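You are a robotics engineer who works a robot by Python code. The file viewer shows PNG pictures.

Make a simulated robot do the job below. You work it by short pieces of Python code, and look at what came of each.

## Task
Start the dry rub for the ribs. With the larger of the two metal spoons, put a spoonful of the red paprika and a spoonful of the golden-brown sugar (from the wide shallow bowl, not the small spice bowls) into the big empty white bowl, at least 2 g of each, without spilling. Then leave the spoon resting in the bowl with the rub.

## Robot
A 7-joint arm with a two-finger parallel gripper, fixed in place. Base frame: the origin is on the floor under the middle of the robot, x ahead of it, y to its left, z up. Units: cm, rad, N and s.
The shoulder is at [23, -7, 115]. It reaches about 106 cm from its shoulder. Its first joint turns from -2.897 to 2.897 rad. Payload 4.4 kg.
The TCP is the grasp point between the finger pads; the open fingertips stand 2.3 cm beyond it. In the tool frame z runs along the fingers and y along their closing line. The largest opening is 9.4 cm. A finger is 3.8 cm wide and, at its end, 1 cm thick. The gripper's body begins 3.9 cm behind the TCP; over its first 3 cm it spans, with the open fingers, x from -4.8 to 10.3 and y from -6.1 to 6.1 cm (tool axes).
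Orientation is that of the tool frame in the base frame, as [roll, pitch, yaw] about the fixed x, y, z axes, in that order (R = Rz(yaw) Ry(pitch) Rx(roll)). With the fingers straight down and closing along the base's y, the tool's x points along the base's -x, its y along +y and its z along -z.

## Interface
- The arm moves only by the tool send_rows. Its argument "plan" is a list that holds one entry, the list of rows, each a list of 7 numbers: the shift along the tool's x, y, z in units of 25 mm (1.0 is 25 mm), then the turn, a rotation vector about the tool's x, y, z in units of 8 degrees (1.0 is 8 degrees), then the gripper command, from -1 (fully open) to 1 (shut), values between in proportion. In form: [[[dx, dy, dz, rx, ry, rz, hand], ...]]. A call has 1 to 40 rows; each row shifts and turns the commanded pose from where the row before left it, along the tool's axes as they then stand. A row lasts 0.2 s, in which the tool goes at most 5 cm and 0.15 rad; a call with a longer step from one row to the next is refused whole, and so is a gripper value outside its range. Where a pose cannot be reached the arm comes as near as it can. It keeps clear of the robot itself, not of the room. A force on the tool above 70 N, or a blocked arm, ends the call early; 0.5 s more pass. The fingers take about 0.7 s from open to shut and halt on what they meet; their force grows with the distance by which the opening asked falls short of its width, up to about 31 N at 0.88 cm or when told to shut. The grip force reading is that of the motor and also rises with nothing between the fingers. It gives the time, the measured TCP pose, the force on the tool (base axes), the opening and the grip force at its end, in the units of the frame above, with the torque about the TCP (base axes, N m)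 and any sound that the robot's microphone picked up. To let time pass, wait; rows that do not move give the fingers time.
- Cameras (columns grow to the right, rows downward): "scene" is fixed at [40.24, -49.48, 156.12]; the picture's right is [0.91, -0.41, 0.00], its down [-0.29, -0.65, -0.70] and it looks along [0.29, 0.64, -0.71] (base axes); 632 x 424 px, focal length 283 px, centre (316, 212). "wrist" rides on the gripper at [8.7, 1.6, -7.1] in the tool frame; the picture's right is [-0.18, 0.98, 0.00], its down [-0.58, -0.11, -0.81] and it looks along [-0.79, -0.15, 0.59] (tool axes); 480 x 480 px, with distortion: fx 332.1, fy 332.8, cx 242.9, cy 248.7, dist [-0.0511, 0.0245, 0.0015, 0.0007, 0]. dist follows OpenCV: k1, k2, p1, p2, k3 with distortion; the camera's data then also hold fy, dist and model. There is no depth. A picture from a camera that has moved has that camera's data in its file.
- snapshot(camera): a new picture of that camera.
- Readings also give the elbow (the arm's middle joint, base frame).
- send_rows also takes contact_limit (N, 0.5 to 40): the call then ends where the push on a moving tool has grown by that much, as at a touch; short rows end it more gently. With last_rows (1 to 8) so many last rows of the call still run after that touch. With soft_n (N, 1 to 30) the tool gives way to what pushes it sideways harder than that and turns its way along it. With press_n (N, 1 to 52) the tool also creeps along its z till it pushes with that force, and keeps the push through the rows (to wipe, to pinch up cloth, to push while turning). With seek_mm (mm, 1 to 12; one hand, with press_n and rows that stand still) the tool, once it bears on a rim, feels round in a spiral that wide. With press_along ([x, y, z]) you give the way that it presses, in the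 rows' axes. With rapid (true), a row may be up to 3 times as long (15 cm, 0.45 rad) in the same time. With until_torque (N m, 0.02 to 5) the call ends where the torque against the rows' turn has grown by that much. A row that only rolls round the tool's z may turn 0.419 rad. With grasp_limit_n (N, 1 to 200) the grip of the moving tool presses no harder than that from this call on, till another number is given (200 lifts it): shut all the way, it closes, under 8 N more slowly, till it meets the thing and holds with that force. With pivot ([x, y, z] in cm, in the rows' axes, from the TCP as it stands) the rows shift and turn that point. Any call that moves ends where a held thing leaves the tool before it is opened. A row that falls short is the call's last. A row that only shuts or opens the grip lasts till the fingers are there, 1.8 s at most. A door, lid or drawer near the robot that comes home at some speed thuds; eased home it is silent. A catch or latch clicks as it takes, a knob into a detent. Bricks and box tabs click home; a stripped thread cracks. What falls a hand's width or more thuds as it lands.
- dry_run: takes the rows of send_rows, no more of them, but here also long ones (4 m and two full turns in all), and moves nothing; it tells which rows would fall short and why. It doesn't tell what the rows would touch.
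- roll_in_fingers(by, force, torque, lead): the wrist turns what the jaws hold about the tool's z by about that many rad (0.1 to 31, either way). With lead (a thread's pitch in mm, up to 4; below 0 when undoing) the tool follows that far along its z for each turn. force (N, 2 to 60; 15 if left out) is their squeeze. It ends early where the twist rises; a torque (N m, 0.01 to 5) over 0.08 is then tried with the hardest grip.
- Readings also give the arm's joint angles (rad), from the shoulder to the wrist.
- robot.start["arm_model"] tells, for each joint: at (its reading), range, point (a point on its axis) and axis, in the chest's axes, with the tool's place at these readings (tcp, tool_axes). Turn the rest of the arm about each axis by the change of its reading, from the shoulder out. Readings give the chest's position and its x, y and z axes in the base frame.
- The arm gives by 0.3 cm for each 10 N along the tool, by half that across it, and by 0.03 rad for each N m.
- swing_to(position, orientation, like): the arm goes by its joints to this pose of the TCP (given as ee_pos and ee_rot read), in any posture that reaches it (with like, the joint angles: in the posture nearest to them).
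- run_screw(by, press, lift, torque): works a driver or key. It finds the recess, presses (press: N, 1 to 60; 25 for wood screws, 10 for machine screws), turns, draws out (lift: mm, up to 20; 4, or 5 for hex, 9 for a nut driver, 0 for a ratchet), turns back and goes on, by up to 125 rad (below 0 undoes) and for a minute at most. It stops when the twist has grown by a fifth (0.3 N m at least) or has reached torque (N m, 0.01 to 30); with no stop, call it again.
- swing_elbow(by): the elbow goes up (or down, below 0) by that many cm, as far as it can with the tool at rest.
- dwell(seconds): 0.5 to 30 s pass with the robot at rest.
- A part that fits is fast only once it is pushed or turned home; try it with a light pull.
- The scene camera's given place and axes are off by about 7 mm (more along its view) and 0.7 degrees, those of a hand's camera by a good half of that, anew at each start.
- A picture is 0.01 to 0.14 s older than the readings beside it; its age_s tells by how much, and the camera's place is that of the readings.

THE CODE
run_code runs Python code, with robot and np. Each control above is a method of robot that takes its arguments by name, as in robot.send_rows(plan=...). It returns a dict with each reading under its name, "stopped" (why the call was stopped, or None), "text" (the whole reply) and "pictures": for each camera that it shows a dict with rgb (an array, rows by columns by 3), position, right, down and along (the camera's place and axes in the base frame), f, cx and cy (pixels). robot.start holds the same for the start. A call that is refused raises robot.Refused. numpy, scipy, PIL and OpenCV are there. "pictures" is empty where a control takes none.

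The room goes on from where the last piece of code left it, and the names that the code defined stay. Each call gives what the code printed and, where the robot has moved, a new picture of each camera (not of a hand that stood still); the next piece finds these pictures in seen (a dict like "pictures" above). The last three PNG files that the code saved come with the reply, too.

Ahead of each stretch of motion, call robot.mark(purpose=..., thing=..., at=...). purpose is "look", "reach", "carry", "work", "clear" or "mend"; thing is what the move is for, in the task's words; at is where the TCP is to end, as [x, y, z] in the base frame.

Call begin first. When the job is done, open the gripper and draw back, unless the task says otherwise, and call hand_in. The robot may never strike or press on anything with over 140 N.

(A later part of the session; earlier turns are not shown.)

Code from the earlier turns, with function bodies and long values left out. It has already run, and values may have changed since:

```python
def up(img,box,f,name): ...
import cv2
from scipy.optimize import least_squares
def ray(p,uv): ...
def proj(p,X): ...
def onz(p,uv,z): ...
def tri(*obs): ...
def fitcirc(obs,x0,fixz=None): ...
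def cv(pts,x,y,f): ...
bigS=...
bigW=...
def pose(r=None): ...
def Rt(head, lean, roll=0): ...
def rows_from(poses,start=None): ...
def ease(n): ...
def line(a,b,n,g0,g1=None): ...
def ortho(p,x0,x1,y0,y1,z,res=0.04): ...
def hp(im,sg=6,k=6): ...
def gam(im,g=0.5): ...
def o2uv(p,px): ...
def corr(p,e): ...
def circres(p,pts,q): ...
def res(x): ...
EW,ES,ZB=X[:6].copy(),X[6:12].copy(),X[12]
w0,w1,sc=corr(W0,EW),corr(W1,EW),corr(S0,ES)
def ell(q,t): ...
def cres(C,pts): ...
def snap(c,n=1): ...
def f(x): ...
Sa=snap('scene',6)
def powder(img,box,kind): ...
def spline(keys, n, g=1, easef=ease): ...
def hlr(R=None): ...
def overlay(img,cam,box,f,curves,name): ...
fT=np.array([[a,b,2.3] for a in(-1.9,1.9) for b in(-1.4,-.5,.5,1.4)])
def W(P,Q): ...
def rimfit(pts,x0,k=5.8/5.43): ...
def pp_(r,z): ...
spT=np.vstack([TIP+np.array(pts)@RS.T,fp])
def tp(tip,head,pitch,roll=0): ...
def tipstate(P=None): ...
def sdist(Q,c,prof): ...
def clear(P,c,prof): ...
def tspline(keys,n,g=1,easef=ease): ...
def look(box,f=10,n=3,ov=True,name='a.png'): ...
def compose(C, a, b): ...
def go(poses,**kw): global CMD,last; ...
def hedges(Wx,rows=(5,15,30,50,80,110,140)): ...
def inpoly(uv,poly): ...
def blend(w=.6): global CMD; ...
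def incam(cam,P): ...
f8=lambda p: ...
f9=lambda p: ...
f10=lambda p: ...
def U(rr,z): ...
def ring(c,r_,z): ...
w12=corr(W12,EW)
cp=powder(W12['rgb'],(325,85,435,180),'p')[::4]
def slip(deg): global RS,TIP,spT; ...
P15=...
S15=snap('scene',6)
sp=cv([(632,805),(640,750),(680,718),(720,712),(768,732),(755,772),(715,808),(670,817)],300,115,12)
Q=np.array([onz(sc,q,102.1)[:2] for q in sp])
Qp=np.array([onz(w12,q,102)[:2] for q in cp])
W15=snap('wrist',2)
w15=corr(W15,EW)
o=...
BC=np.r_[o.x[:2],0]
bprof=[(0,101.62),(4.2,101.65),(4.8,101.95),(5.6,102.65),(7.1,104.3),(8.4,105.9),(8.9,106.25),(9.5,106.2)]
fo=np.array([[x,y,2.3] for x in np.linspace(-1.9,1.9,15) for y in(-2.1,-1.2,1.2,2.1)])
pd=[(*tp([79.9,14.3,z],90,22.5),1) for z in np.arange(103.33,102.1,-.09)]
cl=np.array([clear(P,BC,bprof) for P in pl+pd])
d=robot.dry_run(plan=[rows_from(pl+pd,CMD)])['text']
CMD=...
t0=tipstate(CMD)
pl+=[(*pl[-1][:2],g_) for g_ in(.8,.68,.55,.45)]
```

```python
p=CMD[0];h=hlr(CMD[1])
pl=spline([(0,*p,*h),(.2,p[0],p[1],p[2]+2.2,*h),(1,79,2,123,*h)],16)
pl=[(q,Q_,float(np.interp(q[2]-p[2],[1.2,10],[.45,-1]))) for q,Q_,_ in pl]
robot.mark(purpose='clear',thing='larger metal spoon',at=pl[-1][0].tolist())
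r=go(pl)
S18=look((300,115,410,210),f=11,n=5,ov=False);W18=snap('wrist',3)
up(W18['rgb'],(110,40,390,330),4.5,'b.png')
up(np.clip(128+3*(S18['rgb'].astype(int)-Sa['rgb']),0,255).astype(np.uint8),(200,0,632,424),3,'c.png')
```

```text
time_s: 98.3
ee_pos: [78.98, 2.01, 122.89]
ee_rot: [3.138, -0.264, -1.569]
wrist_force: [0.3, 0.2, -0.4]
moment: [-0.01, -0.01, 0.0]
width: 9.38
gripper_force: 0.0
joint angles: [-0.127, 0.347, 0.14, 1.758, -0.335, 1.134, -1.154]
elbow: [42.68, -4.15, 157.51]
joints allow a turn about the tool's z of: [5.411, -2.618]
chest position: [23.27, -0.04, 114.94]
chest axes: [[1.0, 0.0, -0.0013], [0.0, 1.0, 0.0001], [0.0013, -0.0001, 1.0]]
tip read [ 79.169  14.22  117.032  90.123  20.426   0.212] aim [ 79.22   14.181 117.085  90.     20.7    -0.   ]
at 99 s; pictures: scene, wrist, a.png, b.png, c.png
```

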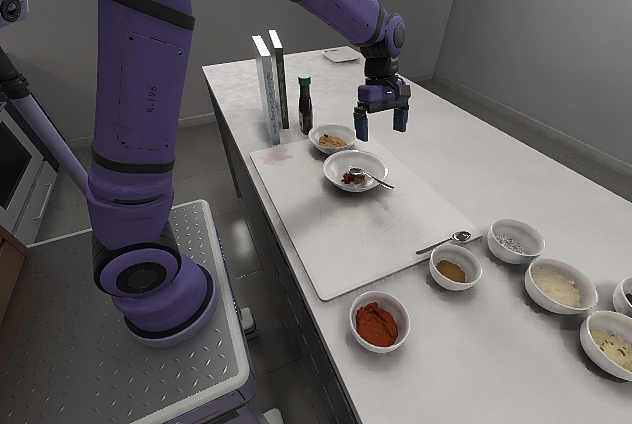

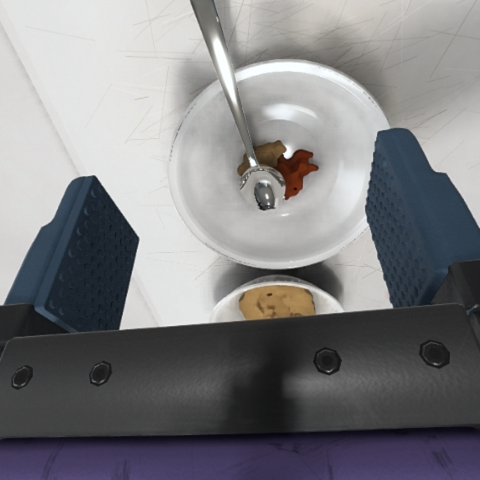

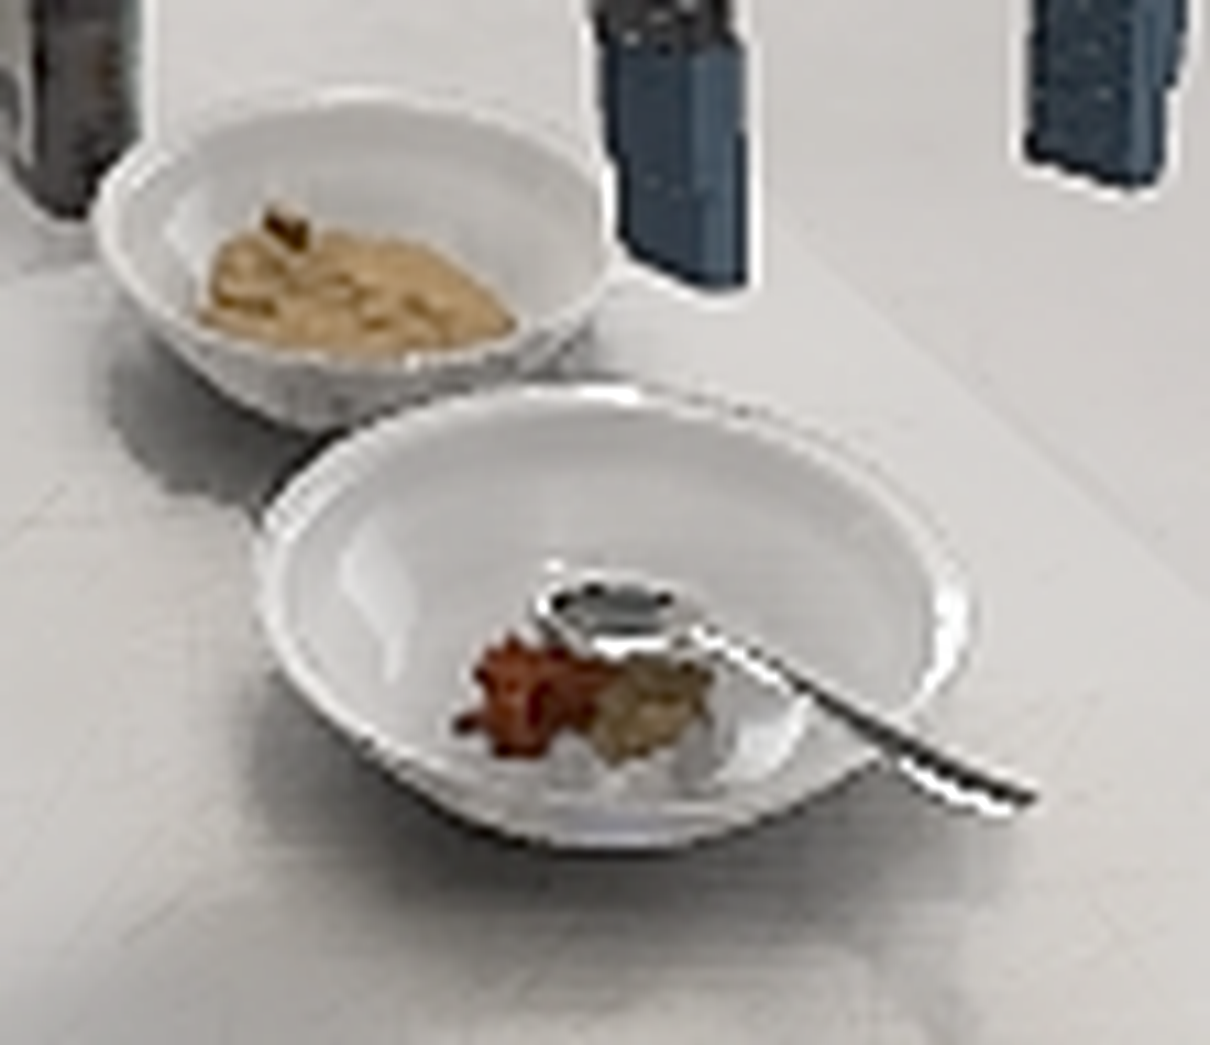

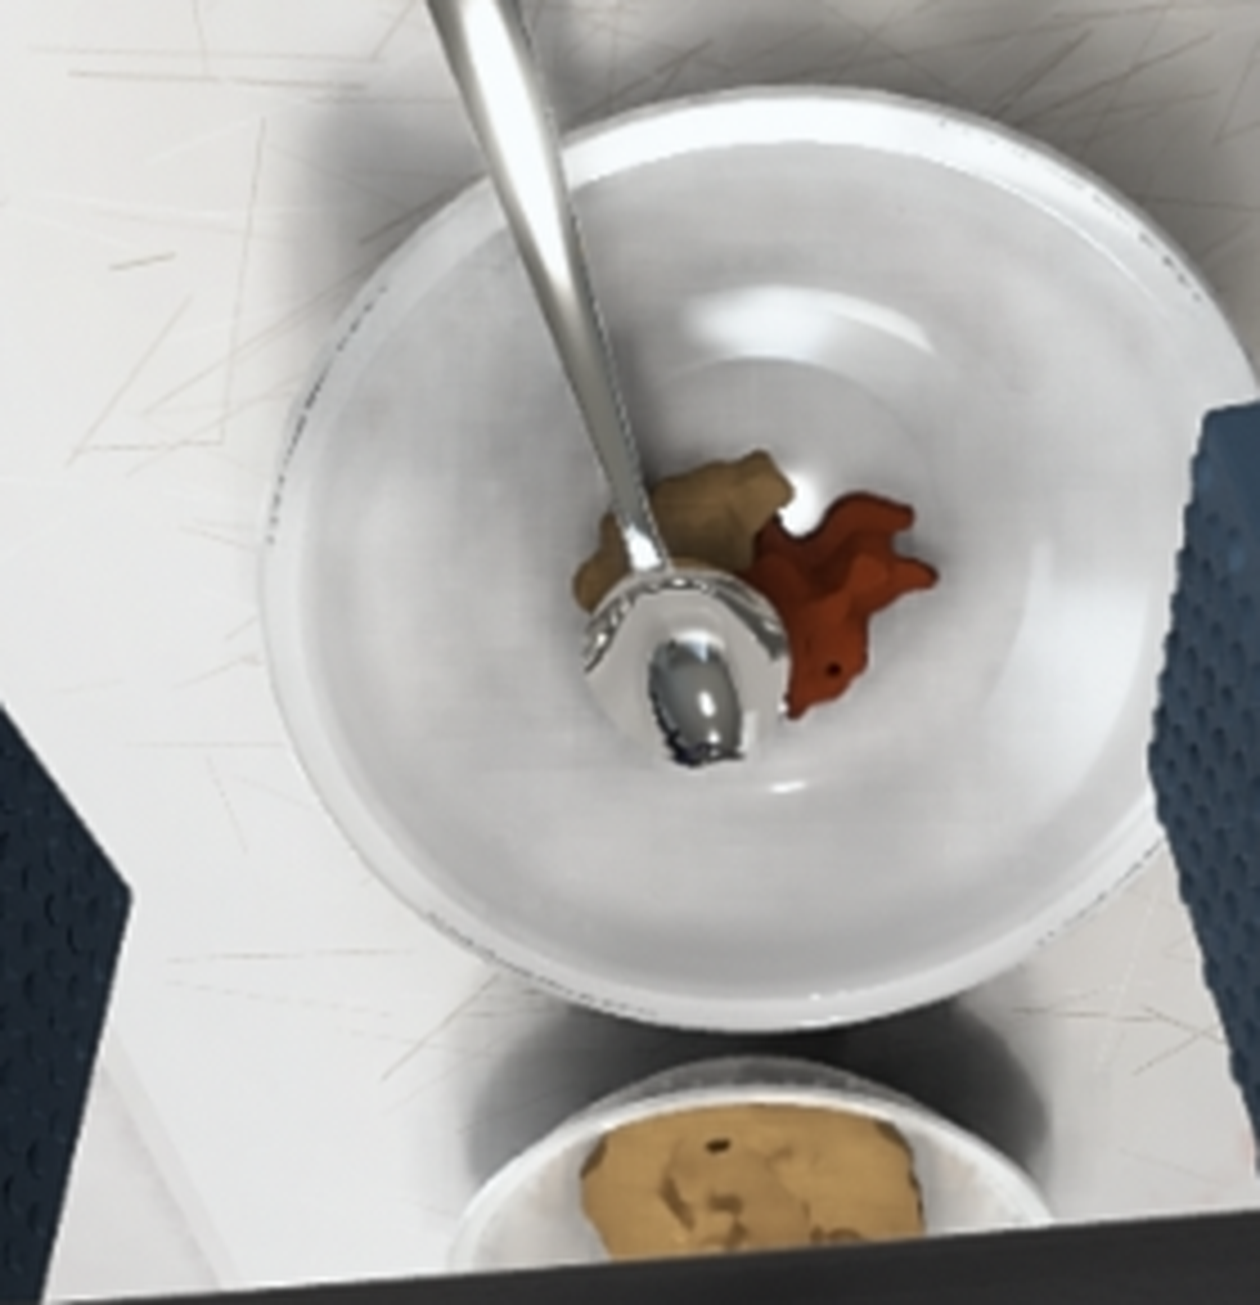

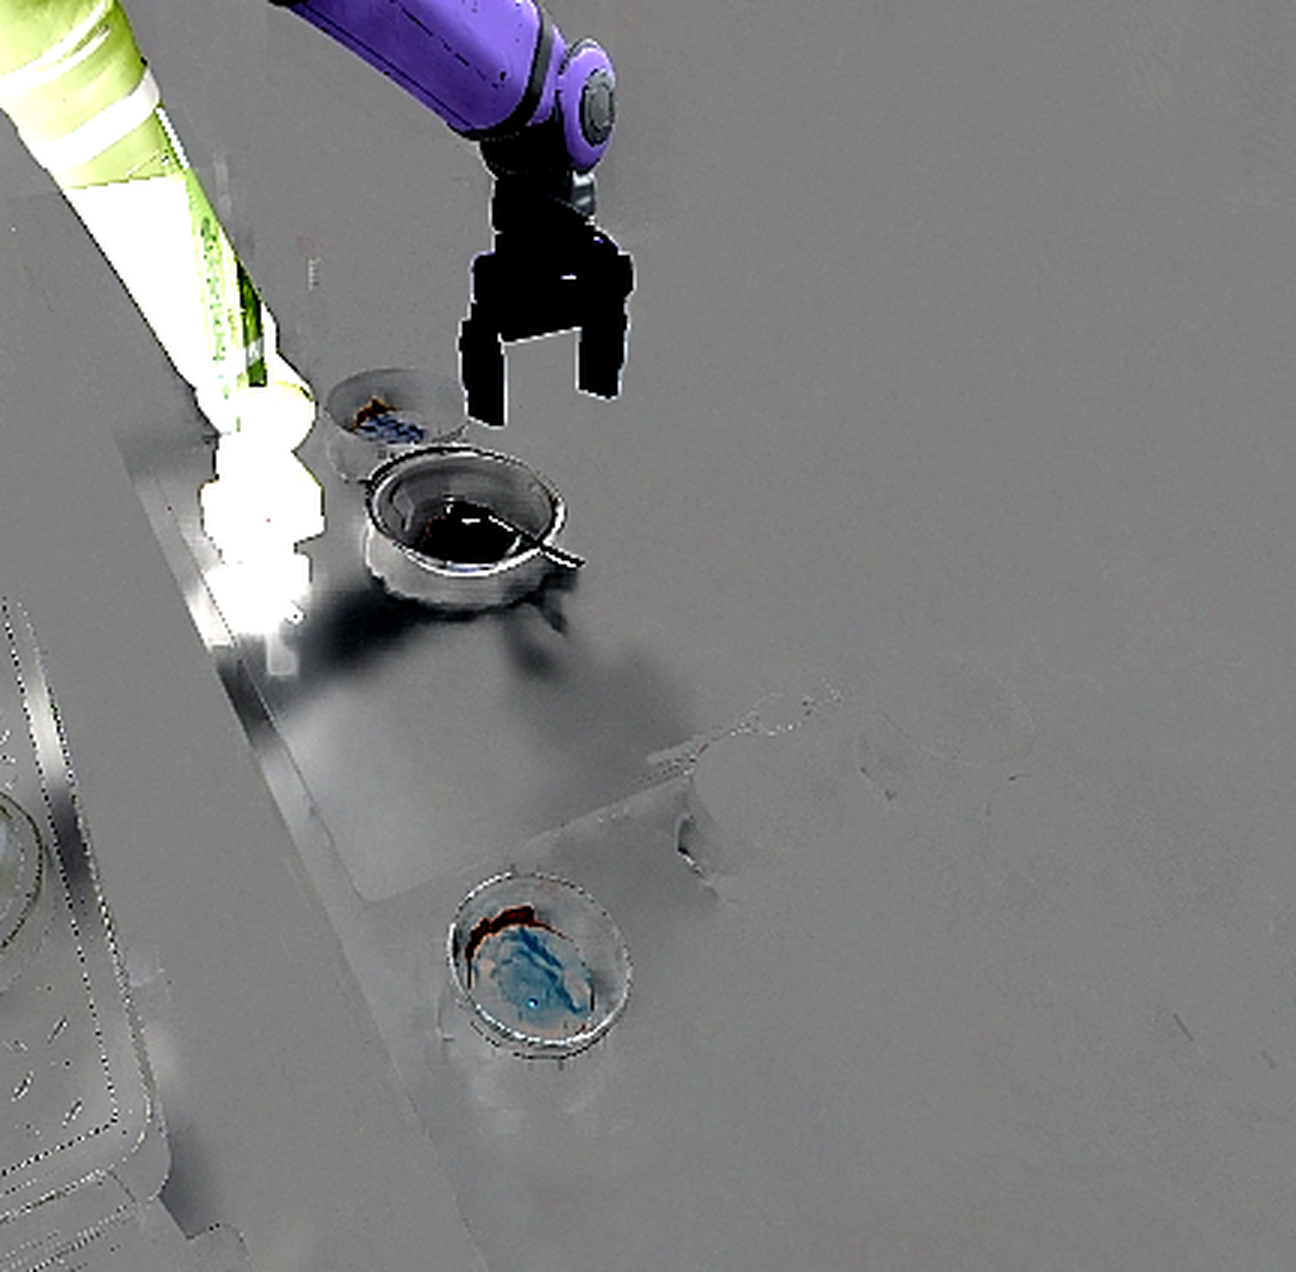

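Request:
hand_in()

```text
Handed in.
```

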